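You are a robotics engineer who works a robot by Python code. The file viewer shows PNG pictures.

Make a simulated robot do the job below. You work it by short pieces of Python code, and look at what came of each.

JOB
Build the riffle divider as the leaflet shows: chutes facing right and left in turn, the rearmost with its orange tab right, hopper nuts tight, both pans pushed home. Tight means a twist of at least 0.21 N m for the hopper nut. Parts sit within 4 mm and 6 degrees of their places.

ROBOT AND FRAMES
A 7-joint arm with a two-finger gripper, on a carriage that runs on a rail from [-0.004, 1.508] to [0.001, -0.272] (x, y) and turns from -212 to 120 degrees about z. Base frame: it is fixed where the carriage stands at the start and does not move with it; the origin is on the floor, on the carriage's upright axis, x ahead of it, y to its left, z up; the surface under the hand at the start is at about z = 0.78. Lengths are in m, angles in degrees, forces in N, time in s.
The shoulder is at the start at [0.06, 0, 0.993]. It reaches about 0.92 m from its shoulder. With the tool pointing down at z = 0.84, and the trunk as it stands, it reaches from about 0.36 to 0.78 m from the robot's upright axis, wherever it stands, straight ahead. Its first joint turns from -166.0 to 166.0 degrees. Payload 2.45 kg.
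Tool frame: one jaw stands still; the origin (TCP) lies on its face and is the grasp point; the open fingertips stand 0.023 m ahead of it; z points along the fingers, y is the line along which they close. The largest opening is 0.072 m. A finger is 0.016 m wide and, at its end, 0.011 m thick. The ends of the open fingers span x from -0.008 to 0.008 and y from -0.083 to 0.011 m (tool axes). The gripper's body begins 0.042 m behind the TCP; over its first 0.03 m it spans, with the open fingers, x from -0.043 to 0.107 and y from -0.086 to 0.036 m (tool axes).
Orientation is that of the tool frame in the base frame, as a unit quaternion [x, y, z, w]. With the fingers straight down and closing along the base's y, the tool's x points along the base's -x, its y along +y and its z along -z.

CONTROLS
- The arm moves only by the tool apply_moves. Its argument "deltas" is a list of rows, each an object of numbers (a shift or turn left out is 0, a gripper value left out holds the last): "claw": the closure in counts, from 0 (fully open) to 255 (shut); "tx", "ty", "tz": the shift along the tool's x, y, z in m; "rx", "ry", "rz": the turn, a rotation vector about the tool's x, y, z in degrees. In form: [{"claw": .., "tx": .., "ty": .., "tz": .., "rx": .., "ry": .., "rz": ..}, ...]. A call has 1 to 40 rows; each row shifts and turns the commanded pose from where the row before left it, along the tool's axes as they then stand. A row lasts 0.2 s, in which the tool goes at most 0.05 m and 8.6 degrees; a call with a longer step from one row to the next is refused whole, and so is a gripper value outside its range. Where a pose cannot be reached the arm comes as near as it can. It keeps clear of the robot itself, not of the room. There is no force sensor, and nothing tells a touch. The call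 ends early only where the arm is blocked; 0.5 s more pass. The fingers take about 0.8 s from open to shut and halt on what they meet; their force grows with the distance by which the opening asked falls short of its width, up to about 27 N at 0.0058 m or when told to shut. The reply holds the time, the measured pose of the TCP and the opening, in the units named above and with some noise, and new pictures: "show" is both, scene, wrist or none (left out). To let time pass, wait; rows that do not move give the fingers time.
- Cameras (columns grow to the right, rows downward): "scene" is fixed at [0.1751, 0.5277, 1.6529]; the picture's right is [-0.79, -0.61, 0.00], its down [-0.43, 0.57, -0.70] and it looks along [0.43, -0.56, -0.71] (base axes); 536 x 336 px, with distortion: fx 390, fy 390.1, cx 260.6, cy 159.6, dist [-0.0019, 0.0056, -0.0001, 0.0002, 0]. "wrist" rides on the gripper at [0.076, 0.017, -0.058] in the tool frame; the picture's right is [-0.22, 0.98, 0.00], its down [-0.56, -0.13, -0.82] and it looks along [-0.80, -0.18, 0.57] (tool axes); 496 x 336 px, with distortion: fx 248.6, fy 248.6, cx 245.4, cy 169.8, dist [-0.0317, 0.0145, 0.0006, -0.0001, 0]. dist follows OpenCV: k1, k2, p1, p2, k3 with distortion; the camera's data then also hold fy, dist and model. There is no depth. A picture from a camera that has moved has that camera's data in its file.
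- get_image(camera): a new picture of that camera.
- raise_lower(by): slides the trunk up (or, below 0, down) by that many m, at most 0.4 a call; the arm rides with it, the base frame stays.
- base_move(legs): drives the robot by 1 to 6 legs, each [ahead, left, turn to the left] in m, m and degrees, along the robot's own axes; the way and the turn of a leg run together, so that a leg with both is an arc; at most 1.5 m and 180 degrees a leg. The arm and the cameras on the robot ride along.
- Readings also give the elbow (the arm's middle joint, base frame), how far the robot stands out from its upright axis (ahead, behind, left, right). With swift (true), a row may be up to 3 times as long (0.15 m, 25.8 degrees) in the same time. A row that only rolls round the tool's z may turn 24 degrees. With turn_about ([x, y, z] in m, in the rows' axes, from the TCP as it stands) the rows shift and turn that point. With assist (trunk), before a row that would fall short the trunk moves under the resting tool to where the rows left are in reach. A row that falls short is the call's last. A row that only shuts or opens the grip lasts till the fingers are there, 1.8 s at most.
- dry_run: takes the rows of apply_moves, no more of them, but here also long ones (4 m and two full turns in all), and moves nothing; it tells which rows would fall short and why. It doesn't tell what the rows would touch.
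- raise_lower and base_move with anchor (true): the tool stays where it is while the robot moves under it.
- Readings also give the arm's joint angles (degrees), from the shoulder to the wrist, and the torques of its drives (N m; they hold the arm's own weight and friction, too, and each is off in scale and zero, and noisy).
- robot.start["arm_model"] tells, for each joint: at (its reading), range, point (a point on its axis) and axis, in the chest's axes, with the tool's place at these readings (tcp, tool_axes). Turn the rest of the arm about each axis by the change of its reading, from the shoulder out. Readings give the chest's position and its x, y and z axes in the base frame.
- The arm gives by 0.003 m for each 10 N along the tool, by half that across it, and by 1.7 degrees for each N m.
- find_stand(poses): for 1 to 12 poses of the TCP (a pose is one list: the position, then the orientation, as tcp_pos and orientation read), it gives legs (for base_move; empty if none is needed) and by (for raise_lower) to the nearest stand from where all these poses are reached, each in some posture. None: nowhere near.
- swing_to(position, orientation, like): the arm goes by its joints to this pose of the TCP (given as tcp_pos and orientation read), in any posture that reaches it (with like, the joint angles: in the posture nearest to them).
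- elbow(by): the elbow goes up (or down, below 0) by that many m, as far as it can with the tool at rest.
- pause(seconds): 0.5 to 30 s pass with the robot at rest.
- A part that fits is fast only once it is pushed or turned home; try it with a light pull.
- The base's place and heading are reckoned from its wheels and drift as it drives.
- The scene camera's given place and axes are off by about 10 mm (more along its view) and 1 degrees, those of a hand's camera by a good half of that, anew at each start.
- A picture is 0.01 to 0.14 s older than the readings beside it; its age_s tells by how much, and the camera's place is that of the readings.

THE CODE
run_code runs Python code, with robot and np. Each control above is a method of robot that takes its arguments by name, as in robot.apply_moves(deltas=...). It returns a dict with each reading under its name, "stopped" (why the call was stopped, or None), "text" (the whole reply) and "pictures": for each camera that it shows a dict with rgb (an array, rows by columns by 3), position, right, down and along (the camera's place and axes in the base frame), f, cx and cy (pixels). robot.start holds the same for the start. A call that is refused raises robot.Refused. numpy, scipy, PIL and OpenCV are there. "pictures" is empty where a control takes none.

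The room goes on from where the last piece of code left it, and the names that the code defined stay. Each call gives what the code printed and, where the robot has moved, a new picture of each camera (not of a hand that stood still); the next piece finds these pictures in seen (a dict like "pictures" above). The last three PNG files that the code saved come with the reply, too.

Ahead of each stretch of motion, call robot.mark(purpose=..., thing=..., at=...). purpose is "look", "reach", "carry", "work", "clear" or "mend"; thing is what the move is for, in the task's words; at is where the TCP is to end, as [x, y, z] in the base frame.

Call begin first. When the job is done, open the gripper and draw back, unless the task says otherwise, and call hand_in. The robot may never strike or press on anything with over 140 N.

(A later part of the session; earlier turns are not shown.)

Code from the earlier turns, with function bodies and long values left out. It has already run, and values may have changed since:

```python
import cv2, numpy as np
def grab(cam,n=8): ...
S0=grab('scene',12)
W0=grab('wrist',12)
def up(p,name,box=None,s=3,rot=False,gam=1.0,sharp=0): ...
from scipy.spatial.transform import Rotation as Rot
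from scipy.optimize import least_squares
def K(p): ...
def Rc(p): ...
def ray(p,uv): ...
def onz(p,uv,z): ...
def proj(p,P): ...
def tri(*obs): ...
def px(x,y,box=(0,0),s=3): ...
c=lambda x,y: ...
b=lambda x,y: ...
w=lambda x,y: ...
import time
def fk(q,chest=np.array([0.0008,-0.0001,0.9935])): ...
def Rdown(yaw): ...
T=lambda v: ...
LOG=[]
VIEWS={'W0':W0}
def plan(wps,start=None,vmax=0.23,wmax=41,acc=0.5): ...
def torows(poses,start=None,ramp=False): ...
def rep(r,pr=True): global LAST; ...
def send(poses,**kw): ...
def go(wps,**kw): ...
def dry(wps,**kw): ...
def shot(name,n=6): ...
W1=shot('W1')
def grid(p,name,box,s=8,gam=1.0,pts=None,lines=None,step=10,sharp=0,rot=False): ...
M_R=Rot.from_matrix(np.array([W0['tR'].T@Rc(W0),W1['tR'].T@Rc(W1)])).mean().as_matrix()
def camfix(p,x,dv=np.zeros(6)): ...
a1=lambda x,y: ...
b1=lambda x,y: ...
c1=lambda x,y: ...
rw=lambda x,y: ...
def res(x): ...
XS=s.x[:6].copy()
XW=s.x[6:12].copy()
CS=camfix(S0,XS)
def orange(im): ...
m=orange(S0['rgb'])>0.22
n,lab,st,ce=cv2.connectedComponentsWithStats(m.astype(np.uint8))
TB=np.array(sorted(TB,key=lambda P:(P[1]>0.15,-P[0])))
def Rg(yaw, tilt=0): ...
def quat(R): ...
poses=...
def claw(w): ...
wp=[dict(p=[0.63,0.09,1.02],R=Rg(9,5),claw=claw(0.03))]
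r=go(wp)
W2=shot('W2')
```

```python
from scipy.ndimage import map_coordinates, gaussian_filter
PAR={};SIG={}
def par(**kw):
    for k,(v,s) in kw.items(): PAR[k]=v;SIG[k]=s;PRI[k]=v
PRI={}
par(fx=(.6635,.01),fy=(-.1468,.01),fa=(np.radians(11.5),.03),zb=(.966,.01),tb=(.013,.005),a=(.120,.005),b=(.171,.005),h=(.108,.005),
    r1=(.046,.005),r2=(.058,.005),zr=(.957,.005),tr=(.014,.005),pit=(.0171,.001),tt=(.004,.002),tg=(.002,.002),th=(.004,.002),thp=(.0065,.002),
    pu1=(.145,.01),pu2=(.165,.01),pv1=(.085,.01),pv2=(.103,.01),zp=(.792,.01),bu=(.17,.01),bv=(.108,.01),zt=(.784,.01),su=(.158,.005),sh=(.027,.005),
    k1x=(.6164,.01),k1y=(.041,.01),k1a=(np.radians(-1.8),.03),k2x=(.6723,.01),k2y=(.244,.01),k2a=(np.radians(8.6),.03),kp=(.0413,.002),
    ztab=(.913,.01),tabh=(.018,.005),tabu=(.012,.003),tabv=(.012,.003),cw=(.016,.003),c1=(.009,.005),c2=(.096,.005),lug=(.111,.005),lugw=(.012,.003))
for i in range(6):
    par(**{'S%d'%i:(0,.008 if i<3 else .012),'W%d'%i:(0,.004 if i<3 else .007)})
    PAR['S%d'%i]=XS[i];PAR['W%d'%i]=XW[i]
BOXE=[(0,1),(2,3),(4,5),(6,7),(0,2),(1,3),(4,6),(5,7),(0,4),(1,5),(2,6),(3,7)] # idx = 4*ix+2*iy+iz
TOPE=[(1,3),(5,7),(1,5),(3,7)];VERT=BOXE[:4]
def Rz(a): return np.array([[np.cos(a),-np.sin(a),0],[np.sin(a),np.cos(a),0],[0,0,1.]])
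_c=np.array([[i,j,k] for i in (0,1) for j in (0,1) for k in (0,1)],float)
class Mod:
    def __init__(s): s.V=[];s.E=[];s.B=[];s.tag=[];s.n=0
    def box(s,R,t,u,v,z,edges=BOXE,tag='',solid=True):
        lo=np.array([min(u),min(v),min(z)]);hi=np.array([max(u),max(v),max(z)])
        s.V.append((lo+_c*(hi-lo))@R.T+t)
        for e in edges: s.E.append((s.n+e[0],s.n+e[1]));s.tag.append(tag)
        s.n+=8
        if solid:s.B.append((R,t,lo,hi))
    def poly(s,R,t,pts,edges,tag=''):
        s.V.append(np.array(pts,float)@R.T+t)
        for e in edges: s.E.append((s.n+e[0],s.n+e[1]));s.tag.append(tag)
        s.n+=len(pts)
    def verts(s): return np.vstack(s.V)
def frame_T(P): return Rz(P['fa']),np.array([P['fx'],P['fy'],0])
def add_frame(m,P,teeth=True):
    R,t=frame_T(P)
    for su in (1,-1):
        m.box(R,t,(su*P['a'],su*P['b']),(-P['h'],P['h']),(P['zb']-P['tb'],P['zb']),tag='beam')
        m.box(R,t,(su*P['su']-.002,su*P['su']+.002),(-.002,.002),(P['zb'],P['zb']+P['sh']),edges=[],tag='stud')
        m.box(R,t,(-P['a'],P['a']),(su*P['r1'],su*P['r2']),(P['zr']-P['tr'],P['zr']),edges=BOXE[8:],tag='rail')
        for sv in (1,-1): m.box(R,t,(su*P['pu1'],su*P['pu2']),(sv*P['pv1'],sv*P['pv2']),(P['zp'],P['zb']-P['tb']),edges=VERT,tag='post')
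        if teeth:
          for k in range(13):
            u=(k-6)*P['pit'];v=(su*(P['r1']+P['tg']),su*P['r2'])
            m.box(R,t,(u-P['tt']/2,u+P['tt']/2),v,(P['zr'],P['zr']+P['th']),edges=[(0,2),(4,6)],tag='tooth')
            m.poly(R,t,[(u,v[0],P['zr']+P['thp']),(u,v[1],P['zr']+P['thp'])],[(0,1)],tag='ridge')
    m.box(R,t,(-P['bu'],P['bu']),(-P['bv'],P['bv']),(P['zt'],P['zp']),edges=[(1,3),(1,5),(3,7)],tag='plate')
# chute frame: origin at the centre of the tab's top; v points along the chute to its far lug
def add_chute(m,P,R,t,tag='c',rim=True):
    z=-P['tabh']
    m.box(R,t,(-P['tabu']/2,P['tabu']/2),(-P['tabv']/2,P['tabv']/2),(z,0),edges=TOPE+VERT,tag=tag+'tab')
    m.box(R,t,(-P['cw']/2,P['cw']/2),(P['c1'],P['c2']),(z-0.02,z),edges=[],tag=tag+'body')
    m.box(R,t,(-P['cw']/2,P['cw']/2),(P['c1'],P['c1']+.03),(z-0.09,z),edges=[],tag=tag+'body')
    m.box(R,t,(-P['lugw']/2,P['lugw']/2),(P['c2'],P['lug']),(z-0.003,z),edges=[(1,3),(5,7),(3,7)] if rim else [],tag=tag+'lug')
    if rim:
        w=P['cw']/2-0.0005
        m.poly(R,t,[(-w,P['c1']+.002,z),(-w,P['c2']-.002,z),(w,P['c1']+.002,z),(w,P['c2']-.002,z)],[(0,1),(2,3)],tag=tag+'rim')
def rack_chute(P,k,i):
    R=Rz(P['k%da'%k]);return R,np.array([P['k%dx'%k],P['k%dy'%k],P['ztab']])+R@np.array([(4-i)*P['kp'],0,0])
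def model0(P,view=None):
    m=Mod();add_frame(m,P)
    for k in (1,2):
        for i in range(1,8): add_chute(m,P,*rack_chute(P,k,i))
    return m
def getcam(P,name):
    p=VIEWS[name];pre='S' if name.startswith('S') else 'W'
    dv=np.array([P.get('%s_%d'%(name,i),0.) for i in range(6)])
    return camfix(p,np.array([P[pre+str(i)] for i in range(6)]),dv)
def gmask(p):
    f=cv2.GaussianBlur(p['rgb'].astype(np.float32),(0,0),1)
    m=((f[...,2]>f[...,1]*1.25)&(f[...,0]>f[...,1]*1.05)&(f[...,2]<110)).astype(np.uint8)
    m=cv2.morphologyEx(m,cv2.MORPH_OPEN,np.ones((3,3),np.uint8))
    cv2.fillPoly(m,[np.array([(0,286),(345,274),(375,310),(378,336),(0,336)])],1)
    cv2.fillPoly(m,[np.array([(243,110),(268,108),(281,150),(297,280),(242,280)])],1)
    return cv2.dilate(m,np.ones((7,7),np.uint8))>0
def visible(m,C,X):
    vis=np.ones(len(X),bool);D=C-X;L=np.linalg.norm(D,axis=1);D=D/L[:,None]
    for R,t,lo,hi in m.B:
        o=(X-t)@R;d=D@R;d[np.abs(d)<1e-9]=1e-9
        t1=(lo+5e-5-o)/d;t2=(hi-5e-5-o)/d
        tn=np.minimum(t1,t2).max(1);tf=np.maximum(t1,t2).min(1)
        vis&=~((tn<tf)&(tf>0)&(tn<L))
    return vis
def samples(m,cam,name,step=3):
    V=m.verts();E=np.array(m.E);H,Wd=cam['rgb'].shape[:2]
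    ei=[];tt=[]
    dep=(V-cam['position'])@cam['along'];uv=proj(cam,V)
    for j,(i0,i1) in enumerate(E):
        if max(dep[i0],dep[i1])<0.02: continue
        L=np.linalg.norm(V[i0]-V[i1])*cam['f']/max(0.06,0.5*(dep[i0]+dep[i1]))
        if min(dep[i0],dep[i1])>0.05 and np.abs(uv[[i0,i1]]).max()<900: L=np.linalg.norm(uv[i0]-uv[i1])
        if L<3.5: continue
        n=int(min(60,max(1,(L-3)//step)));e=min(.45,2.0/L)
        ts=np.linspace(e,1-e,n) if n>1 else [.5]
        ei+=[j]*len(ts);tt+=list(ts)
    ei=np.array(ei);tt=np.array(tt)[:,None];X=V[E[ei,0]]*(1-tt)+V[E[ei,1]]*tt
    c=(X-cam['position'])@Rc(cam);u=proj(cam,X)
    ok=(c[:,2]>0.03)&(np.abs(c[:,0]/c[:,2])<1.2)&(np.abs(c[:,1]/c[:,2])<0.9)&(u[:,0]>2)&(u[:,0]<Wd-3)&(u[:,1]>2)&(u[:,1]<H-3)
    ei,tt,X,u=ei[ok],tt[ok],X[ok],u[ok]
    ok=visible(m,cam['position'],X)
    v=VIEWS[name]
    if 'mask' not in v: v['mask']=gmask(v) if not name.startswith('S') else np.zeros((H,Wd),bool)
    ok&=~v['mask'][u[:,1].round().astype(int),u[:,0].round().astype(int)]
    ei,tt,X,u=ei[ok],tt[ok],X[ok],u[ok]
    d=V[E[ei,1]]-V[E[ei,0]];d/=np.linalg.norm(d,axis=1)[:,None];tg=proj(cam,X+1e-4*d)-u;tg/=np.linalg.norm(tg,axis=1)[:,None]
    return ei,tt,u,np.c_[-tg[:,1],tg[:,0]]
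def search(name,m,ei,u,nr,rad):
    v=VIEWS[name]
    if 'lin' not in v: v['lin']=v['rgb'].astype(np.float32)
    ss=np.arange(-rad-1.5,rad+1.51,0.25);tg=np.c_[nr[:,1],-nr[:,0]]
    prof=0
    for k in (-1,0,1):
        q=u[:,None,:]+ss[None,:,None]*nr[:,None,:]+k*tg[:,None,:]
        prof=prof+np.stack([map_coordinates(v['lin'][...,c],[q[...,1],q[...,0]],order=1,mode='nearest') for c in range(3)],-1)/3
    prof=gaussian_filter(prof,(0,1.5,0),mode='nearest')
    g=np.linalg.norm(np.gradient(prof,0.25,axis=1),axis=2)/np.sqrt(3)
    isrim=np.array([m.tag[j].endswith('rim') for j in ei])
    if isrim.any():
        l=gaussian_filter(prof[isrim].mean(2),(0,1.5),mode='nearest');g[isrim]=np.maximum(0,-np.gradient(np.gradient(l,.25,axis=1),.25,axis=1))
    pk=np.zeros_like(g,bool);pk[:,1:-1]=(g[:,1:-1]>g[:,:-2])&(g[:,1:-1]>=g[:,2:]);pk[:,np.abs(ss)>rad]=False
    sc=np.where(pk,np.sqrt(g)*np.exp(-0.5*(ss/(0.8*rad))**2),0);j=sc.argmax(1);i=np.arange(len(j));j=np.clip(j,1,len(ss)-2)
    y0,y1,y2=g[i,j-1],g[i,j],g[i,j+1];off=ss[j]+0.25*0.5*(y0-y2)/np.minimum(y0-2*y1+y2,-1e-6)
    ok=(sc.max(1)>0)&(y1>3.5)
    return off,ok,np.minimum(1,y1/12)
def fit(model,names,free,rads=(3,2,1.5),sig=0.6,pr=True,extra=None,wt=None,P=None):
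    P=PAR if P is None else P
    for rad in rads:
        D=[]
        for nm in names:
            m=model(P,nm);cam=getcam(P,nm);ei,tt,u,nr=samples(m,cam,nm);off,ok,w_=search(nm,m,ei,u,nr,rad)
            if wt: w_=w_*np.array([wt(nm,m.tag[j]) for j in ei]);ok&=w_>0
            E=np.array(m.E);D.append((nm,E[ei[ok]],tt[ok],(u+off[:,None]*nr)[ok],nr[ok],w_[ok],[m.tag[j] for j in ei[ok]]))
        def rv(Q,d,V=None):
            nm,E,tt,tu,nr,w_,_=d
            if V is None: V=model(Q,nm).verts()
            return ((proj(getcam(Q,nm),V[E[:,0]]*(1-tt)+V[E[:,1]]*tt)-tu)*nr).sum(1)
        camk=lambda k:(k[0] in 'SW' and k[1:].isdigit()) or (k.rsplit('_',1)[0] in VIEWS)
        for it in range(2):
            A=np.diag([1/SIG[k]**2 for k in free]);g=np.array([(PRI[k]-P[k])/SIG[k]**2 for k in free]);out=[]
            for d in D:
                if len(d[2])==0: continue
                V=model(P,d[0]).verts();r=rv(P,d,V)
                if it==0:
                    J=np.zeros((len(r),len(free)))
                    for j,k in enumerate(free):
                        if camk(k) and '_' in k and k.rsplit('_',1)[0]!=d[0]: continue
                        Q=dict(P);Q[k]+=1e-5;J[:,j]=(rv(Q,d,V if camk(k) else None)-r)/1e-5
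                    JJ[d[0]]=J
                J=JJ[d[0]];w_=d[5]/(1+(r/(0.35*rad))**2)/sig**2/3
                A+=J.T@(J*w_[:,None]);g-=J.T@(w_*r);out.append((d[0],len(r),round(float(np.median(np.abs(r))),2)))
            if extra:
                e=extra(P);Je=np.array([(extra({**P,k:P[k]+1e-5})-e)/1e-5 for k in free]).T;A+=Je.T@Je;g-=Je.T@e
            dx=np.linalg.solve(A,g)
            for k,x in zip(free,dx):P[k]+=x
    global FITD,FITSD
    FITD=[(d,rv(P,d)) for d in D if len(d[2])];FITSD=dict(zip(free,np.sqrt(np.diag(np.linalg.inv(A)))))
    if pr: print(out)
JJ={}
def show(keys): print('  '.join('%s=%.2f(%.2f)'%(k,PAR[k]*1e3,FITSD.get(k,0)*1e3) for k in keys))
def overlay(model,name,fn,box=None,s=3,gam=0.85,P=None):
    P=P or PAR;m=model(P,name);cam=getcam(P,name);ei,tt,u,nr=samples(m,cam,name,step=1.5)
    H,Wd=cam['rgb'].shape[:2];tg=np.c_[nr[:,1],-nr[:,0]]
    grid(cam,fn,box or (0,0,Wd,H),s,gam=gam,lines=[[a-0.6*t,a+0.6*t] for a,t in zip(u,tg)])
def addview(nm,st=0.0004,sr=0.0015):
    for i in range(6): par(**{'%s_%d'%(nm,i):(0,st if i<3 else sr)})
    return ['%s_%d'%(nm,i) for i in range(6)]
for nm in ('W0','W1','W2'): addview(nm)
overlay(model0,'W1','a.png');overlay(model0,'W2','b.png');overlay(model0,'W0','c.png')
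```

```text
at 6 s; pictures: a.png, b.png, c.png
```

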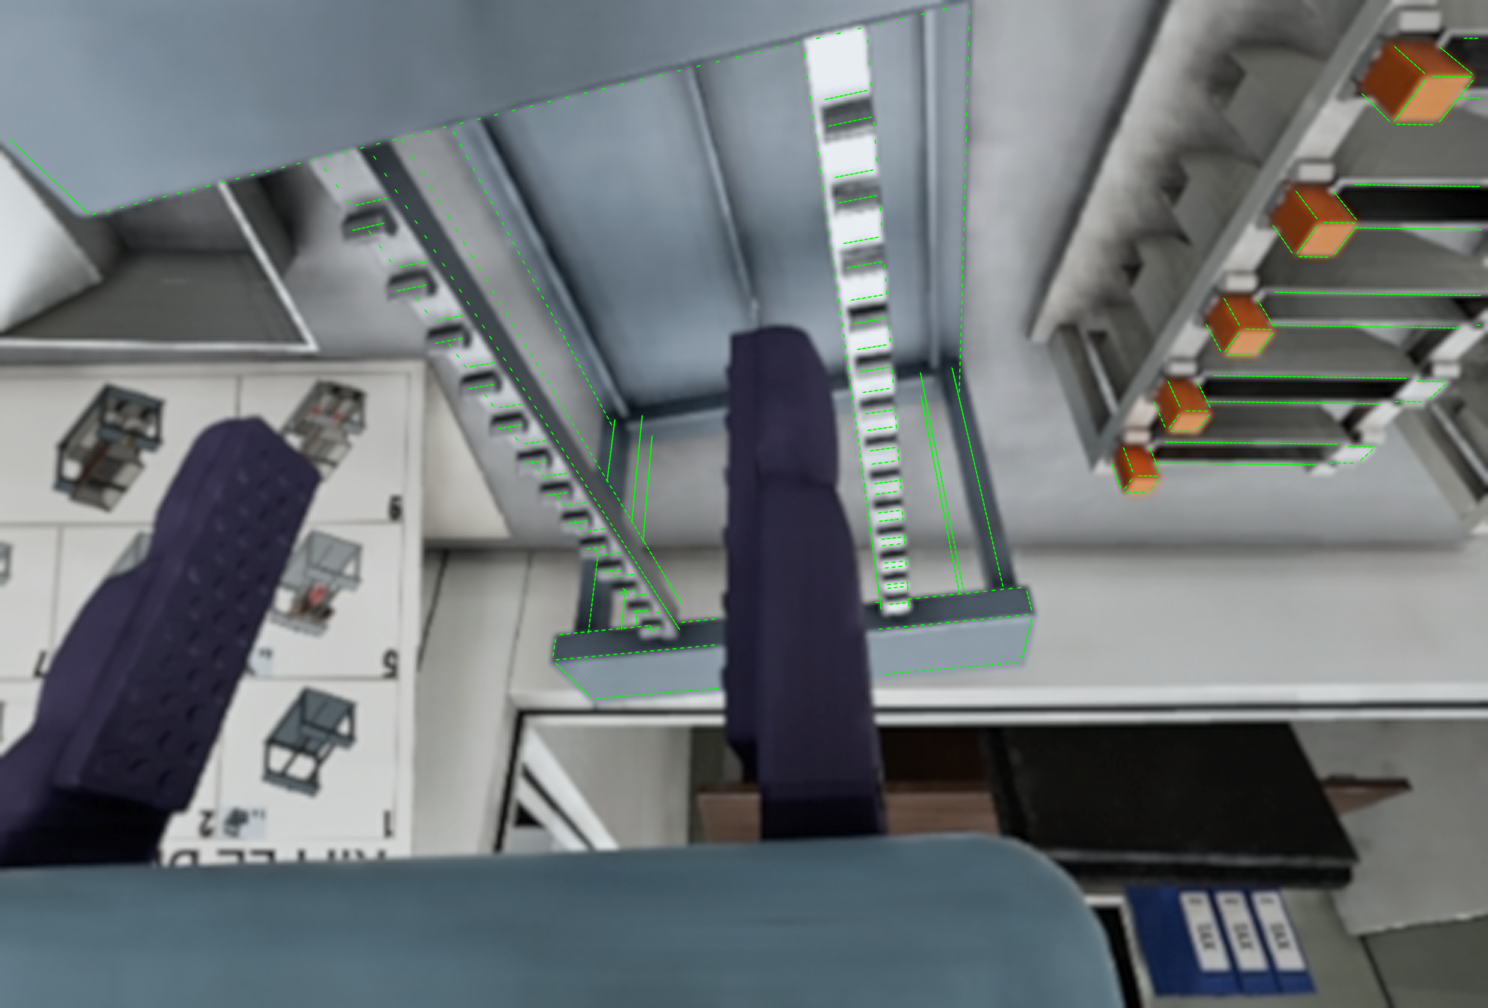

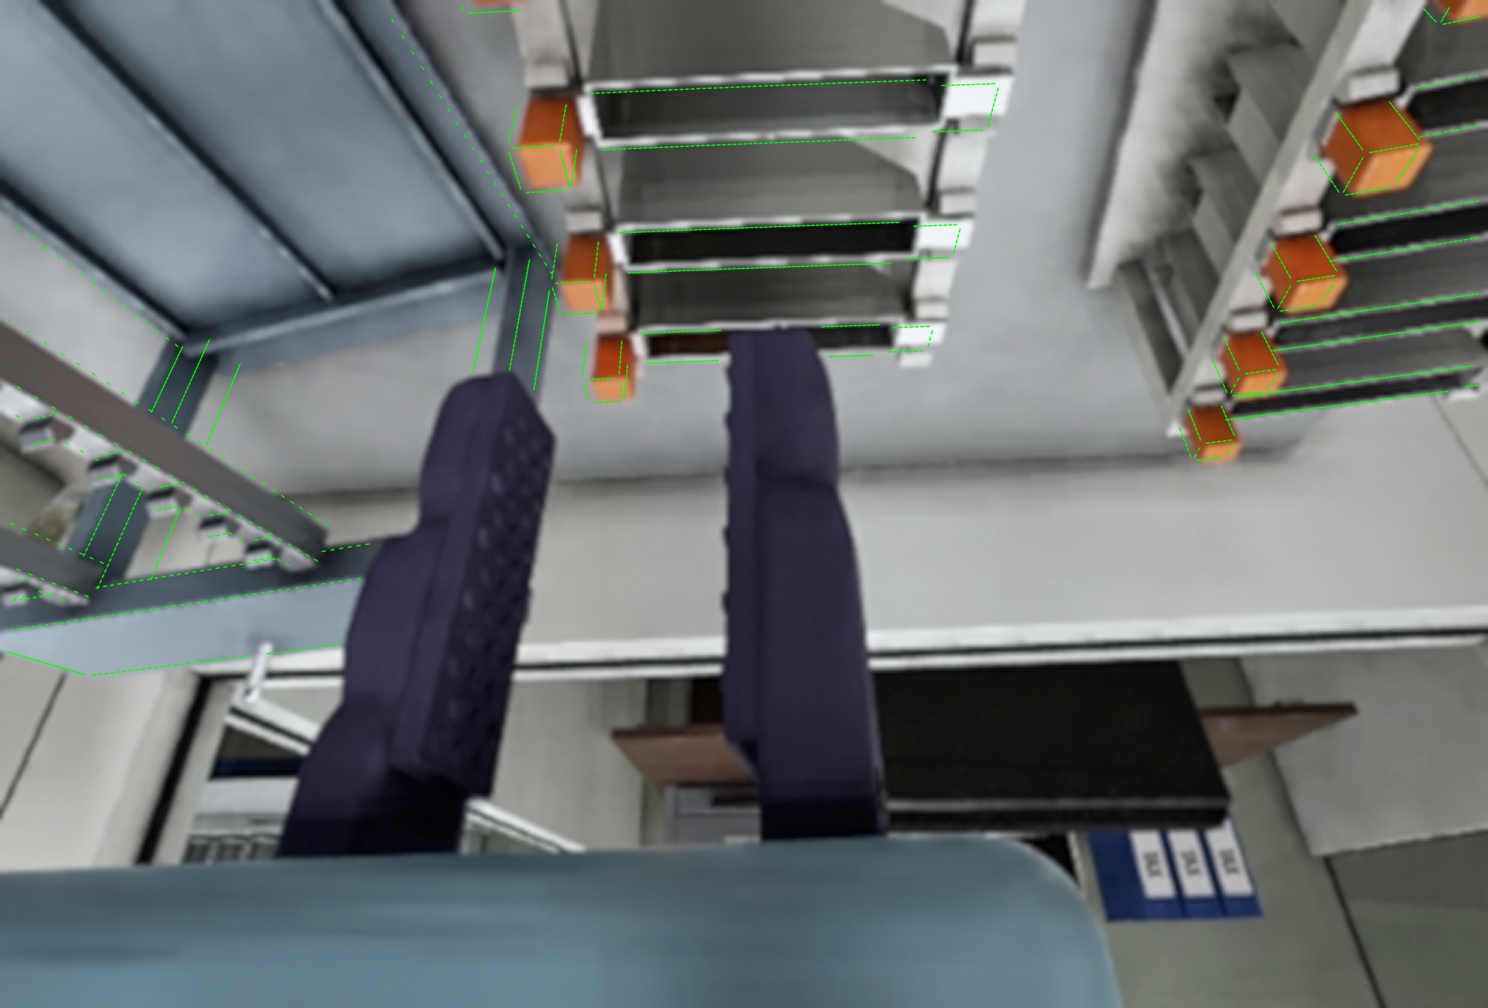

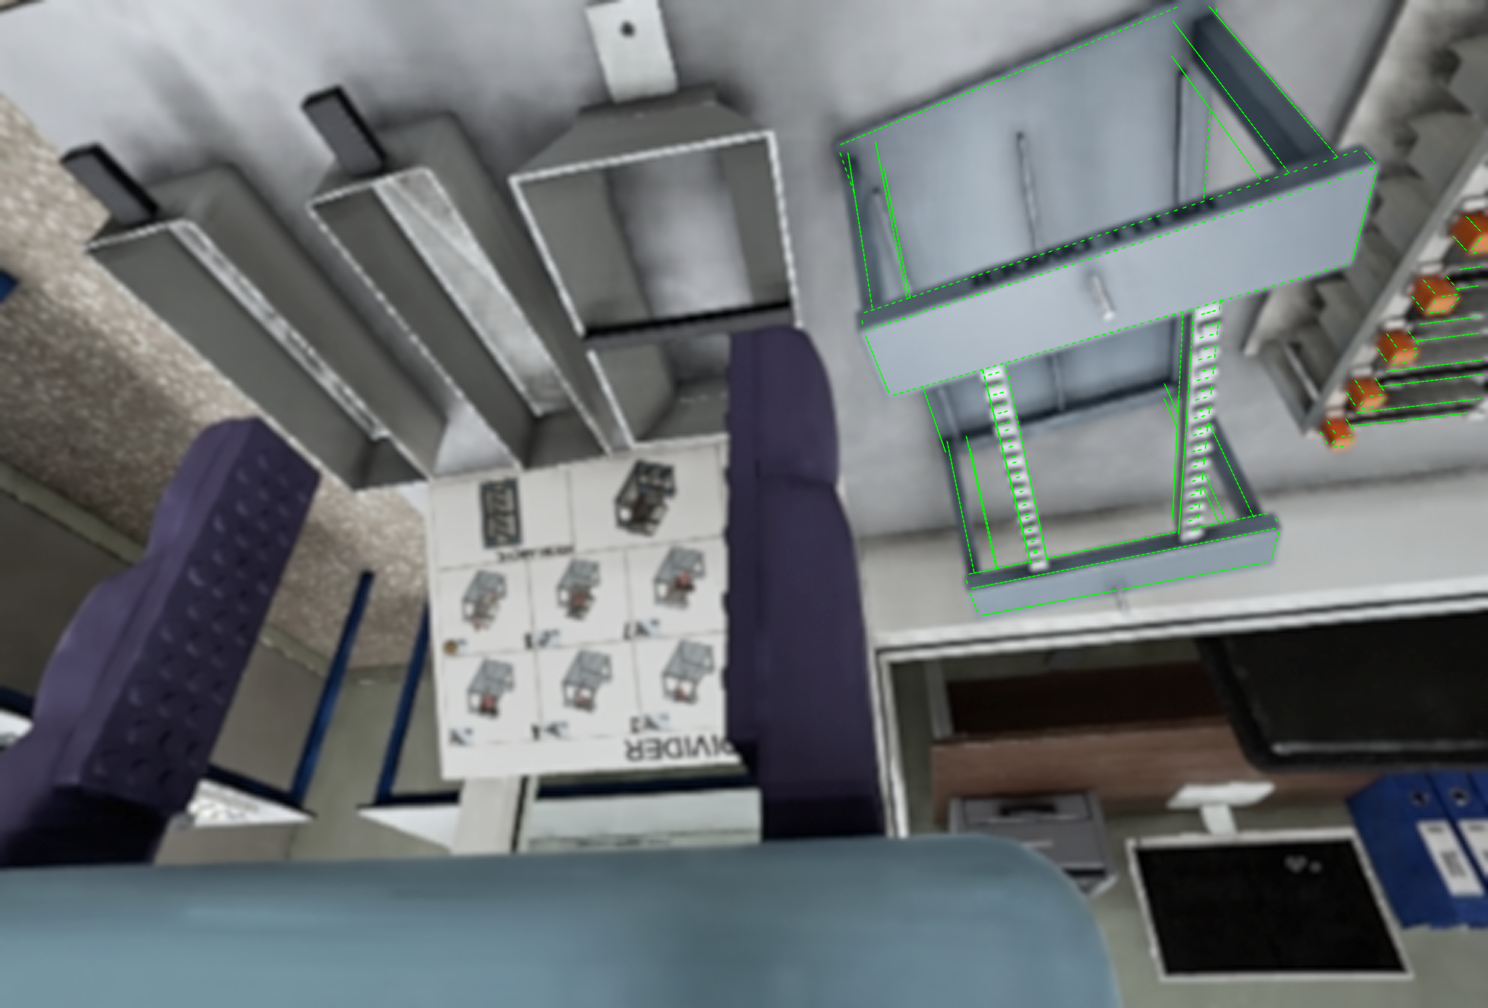

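```python
PAR.update(pv1=.095,pv2=.106,r1=.048,r2=.060,tr=.012,zr=.956,lug=.113,c2=.098,h=.107)
vk=lambda *nms:[ '%s_%d'%(nm,i) for nm in nms for i in range(6)]
camk_=['S%d'%i for i in range(6)]+['W%d'%i for i in range(6)]
FR=['fx','fy','fa','zb','tb','a','b','h','r1','r2','zr','tr','pu1','pu2','pv1','pv2','zp','bu','bv']
TE=['pit','tt','thp']
RK=['k1x','k1y','k1a','k2x','k2y','k2a','kp','ztab'];CH=['tabh','tabu','tabv','cw','lug','lugw']
t0=time.time()
fit(model0,['S0','W0','W1','W2'],camk_+FR+RK+CH+vk('W0','W1','W2'),rads=(4,3,2,1.5),wt=lambda n,t:0 if t in('tooth','ridge') or (n=='S0' and t in('crim','clug')) else 1)
print(time.time()-t0)
show(camk_);show(FR);show(RK+CH);show(vk('W0','W1','W2'))
overlay(model0,'W1','a.png');overlay(model0,'W2','b.png');overlay(model0,'S0','c.png',(80,70,360,330),5)
```

```text
[('S0', 487, 0.2), ('W0', 728, 0.2), ('W1', 806, 0.18), ('W2', 801, 0.15)]
4.305984735488892
S0=1.50(3.69)  S1=-5.17(3.73)  S2=-21.89(2.80)  S3=5.23(2.88)  S4=-4.09(3.10)  S5=0.14(2.08)  W0=-1.38(2.64)  W1=-0.33(2.59)  W2=4.84(2.48)  W3=0.55(1.30)  W4=-1.82(1.74)  W5=-1.37(1.41)
fx=665.48(2.68)  fy=-147.77(2.77)  fa=207.62(1.80)  zb=964.42(2.61)  tb=14.25(0.22)  a=119.82(0.32)  b=174.08(0.43)  h=109.36(0.32)  r1=46.56(0.13)  r2=58.39(0.16)  zr=956.78(2.61)  tr=12.66(0.21)  pu1=138.84(0.40)  pu2=160.67(0.42)  pv1=97.38(0.24)  pv2=108.23(0.25)  zp=789.71(2.73)  bu=173.42(0.53)  bv=109.92(0.27)
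k1x=618.03(2.52)  k1y=40.47(2.65)  k1a=-18.41(2.40)  k2x=675.30(2.52)  k2y=245.54(2.62)  k2a=153.82(3.33)  kp=41.89(0.11)  ztab=910.42(2.64)  tabh=19.46(0.19)  tabu=11.25(0.21)  tabv=12.40(0.20)  cw=16.22(0.13)  lug=112.92(0.47)  lugw=10.11(0.42)
W0_0=0.03(0.38)  W0_1=-0.03(0.38)  W0_2=0.12(0.36)  W0_3=0.53(1.12)  W0_4=0.22(1.09)  W0_5=-0.18(1.08)  W1_0=0.01(0.33)  W1_1=0.32(0.33)  W1_2=-0.24(0.32)  W1_3=0.33(1.04)  W1_4=-0.18(1.09)  W1_5=1.11(0.99)  W2_0=-0.03(0.37)  W2_1=-0.32(0.37)  W2_2=0.09(0.34)  W2_3=-0.83(1.06)  W2_4=-0.06(1.17)  W2_5=-1.04(1.12)
at 6 s; pictures: a.png, b.png, c.png
```

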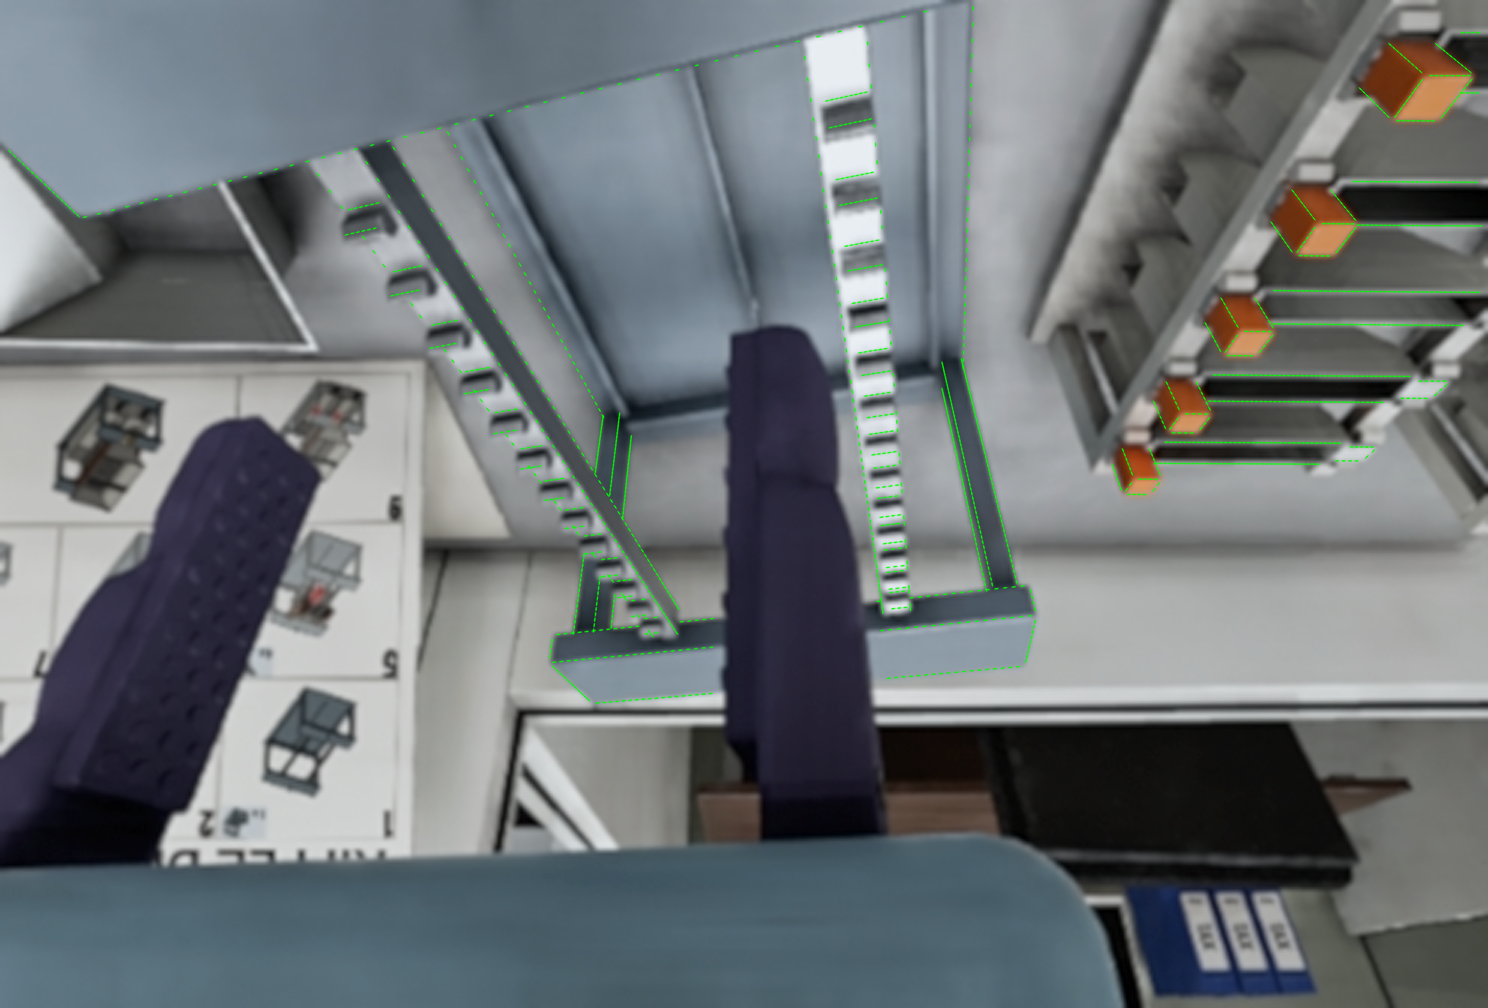

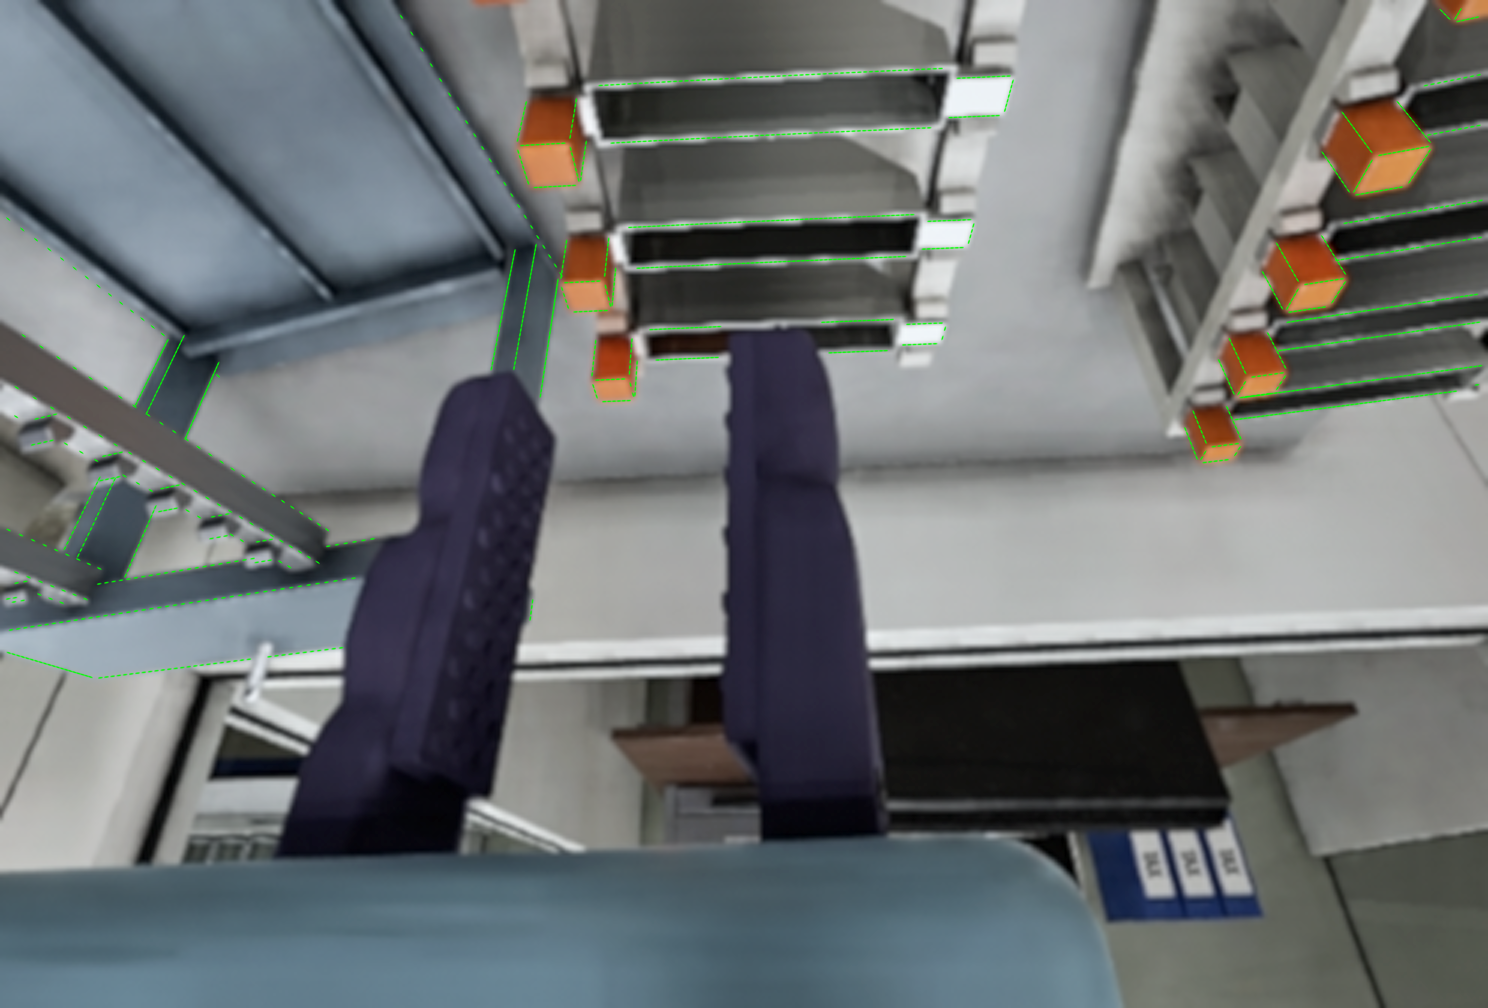

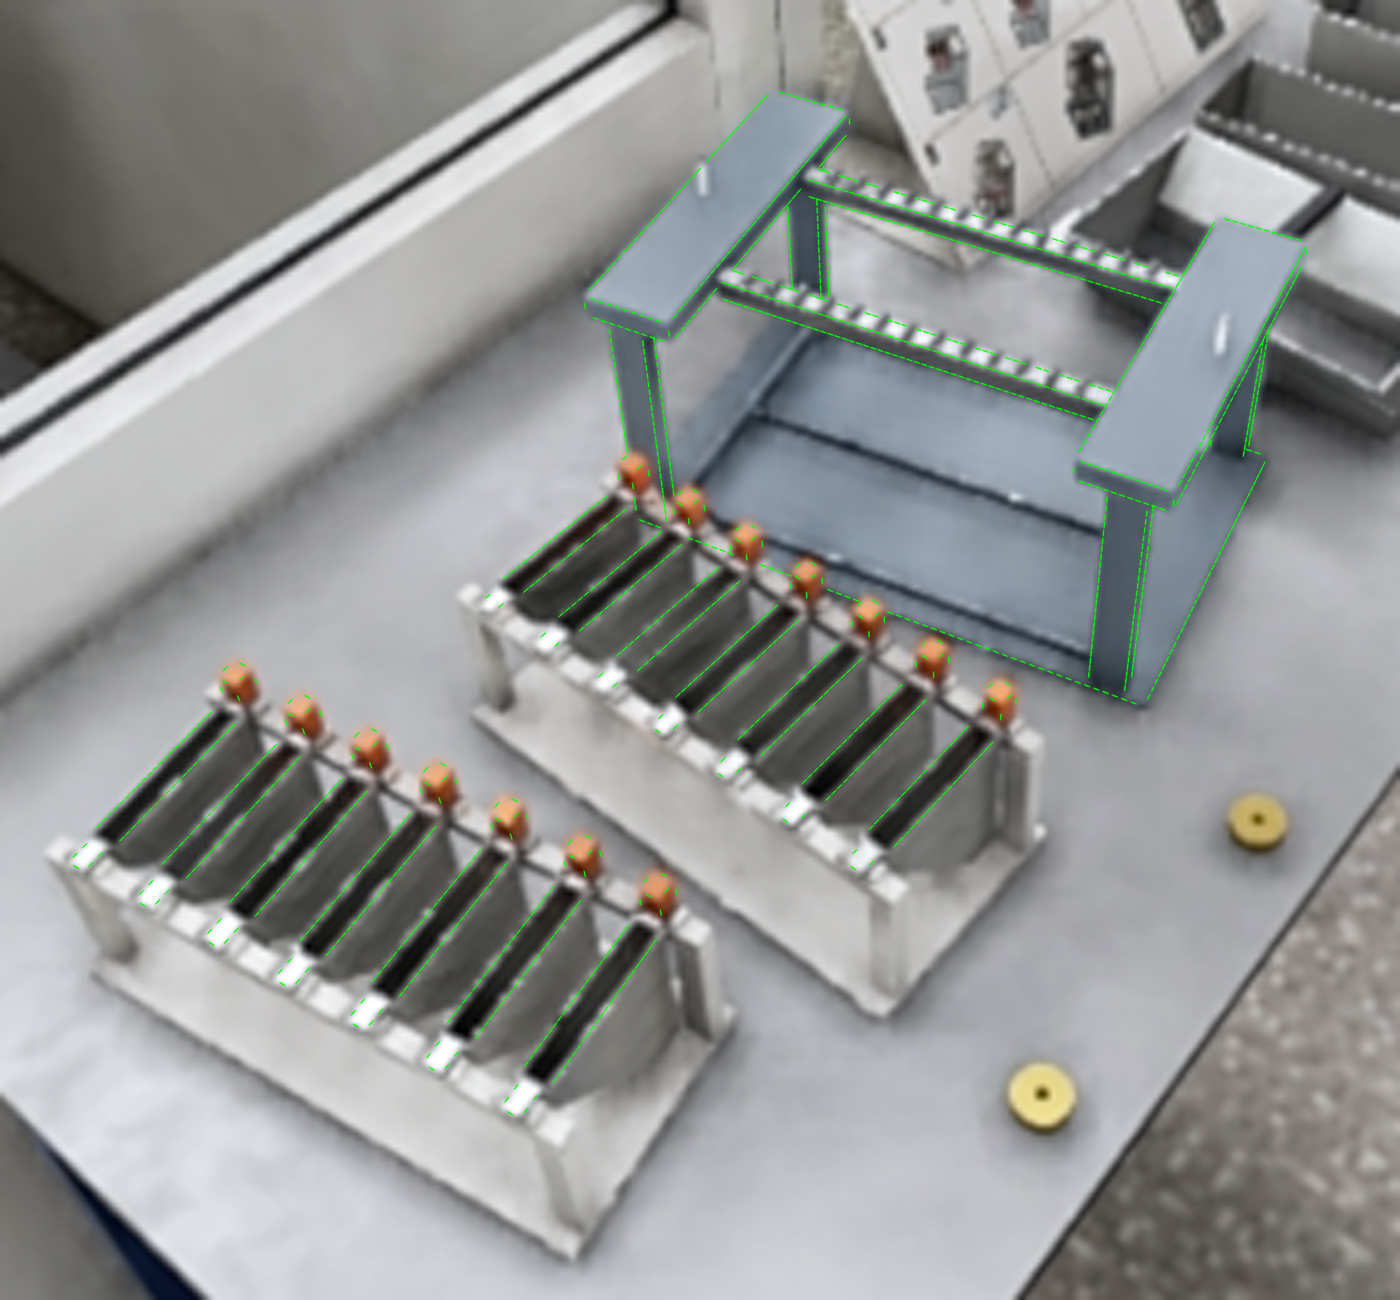

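```python
# nominal mount: mean of the camera-in-tool over the views
def mount_nom():
    vs=[v for k,v in VIEWS.items() if not k.startswith('S')]
    return np.mean([(v['position']-v['tp'])@v['tR'] for v in vs],0),Rot.from_matrix(np.array([v['tR'].T@Rc(v) for v in vs])).mean().as_matrix()
M_t,M_R=mount_nom();print(M_t,M_R)
def toolcam(P,rgb=None):
    p=dict(W0);p['position']=M_t.copy();p['right'],p['down'],p['along']=M_R.T
    if rgb is not None:p['rgb']=rgb
    return camfix(p,np.array([P['W%d'%i] for i in range(6)]))
print(toolcam(PAR)['position'])
def fing(g):
    L=[]
    for y0,y1 in((0,.011),(-g,-g-.011)):
        L+=[[(.008,y0,-.02),(.008,y0,.023),(-.008,y0,.023),(-.008,y0,-.02)],[(.008,y0,.023),(.008,y1,.023),(.008,y1,0)]]
    return L
tc=toolcam(PAR,W2['rgb']);grid(tc,'a.png',(100,95,310,290),6,gam=0.55,lines=[proj(tc,l) for l in fing(.0295)])
tc=toolcam(PAR,W1['rgb']);grid(tc,'b.png',(0,125,130,290),7,gam=0.55,lines=[proj(tc,l) for l in fing(.0718)])
```

```text
[ 0.0763  0.0159 -0.0586] [[-0.2181 -0.5597 -0.7995]
 [ 0.9759 -0.1251 -0.1787]
 [-0.     -0.8192  0.5735]]
[ 0.0729  0.0137 -0.0556]
at 6 s; pictures: a.png, b.png
```

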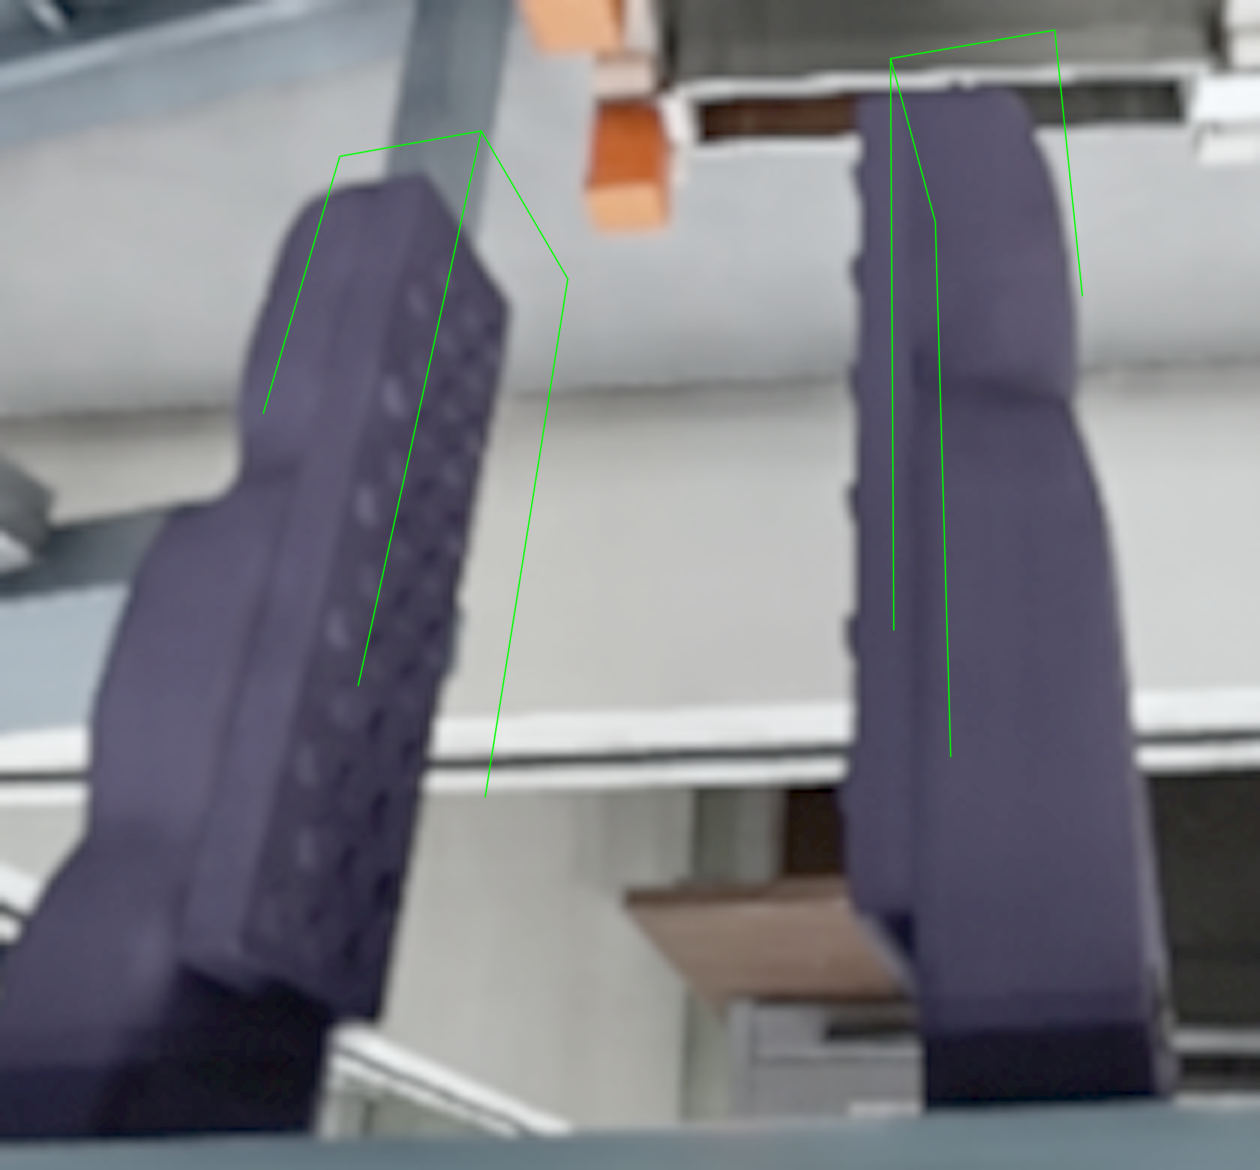

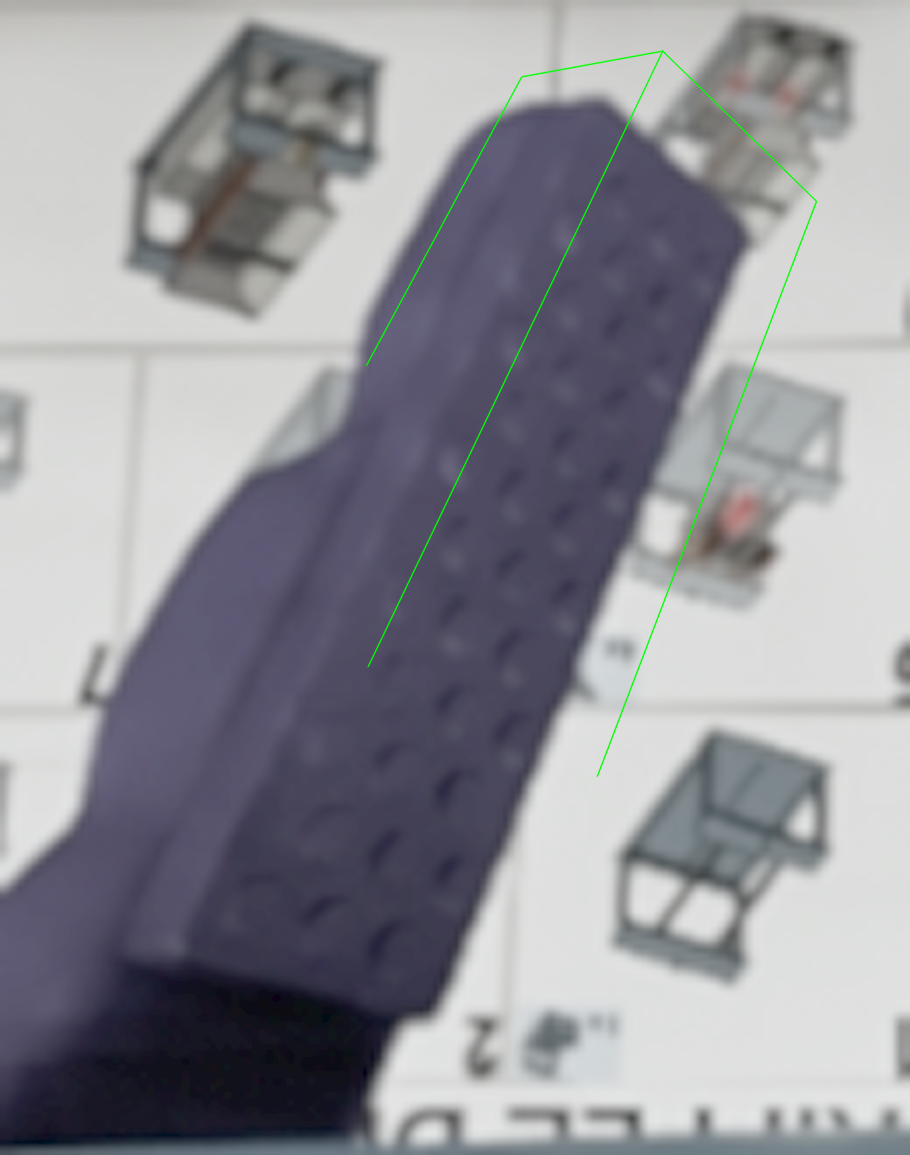

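```python
fa_=lambda x,y:px(x,y,(100,95),6);fb_=lambda x,y:px(x,y,(0,125),7)
FO=[(None,1,0,fa_(858,97)),(.0295,1,0,fa_(426,176)),(.0295,-1,0,fa_(511,305)),(.0718,1,0,fb_(604,98)),(.0718,-1,0,fb_(750,237)),
    (.0295,1,1,fa_(240,965)),(.0295,-1,1,fa_(380,1018)),(.0718,1,1,fb_(182,958)),(.0718,-1,1,fb_(436,1016))]
par(hw=(.008,.0007),zpb=(-.035,.01),goff=(0,.001))
def fres(P):
    tc=toolcam(P);r=[]
    for g,sx,base,uv in FO:
        X=[sx*P['hw'],-P['goff']*0 if g is None else -g-P['goff'],P['zpb'] if base else .023]
        r.append((proj(tc,X)[0]-uv)/(0.7 if not base else 1.2))
    return np.concatenate(r)
ks=['W0','W1','W2','hw','zpb','goff']
s=least_squares(lambda x:np.r_[fres({**PAR,**dict(zip(ks,x))}),(x[3]-.008)/.0007,x[5]/.001],[PAR[k] for k in ks])
print(dict(zip(ks,s.x.round(4))),s.fun.round(1));Q={**PAR,**dict(zip(ks,s.x))};print(toolcam(Q)['position'])
```

```text
{'W0': np.float64(0.001), 'W1': np.float64(-0.0029), 'W2': np.float64(0.0061), 'hw': np.float64(0.0073), 'zpb': np.float64(-0.031), 'goff': np.float64(0.0015)} [-0.3  0.8  0.4 -0.4  0.4  0.4 -0.1  0.1  0.2 -0.9 -0.2 -1.7  0.1  1.2 -0.1 -0.6 -0.5  1.1 -1.   1.5]
[ 0.0728  0.0161 -0.0527]
at 6 s; pictures: none, as the robot has not moved
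```

```python
def fres(P):
    tc=toolcam(P);r=[]
    for g,sx,base,uv in FO:
        X=[sx*P['hw'],P['goff']/2 if g is None else -g-P['goff']/2,P['zpb'] if base else .023]
        r.append((proj(tc,X)[0]-uv)/(0.7 if not base else 1.2))
    return np.concatenate(r)
PAR['zpb']=-.031;PAR['c2']=.098;PAR['c1']=.0085
FG=['hw','zpb','goff']
wt0=lambda n,t:0 if t in('tooth','ridge') or (n=='S0' and t in('crim','clug')) else 1
fit(model0,['S0','W0','W1','W2'],camk_+FR+RK+CH+FG+vk('W0','W1','W2'),rads=(2,1.5,1.5),wt=wt0,extra=fres)
show(camk_+FG);show(FR);show(RK+CH);print(toolcam(PAR)['position'])
PAR.update(pit=.017,tt=.004,th=.004,thp=.006)
overlay(model0,'W1','a.png',(95,40,245,230),7);overlay(model0,'W1','b.png',(255,0,345,220),6);overlay(model0,'W2','c.png',(0,110,130,215),10)
```

```text
[('S0', 490, 0.19), ('W0', 730, 0.19), ('W1', 803, 0.18), ('W2', 804, 0.16)]
S0=0.24(3.22)  S1=-2.20(3.09)  S2=-21.81(2.06)  S3=4.47(2.85)  S4=-4.37(2.96)  S5=0.24(2.00)  W0=1.70(0.25)  W1=-3.00(0.24)  W2=5.86(0.70)  W3=0.47(1.27)  W4=-1.86(1.51)  W5=-1.01(1.27)  hw=7.29(0.15)  zpb=-31.09(0.42)  goff=1.50(0.41)
fx=665.02(0.74)  fy=-144.65(0.47)  fa=207.57(1.57)  zb=961.78(0.66)  tb=14.26(0.22)  a=119.81(0.30)  b=173.96(0.38)  h=109.30(0.31)  r1=46.53(0.12)  r2=58.37(0.16)  zr=954.16(0.65)  tr=12.68(0.21)  pu1=138.56(0.38)  pu2=160.78(0.40)  pv1=97.56(0.23)  pv2=108.09(0.24)  zp=787.19(0.93)  bu=173.33(0.50)  bv=109.90(0.26)
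k1x=617.65(0.71)  k1y=43.60(0.46)  k1a=-18.62(2.23)  k2x=674.99(0.93)  k2y=248.57(0.79)  k2a=153.70(3.18)  kp=41.89(0.10)  ztab=907.75(0.71)  tabh=19.44(0.19)  tabu=11.23(0.21)  tabv=12.41(0.20)  cw=16.22(0.13)  lug=112.83(0.46)  lugw=10.10(0.42)
[ 0.0729  0.0168 -0.0528]
at 6 s; pictures: a.png, b.png, c.png
```

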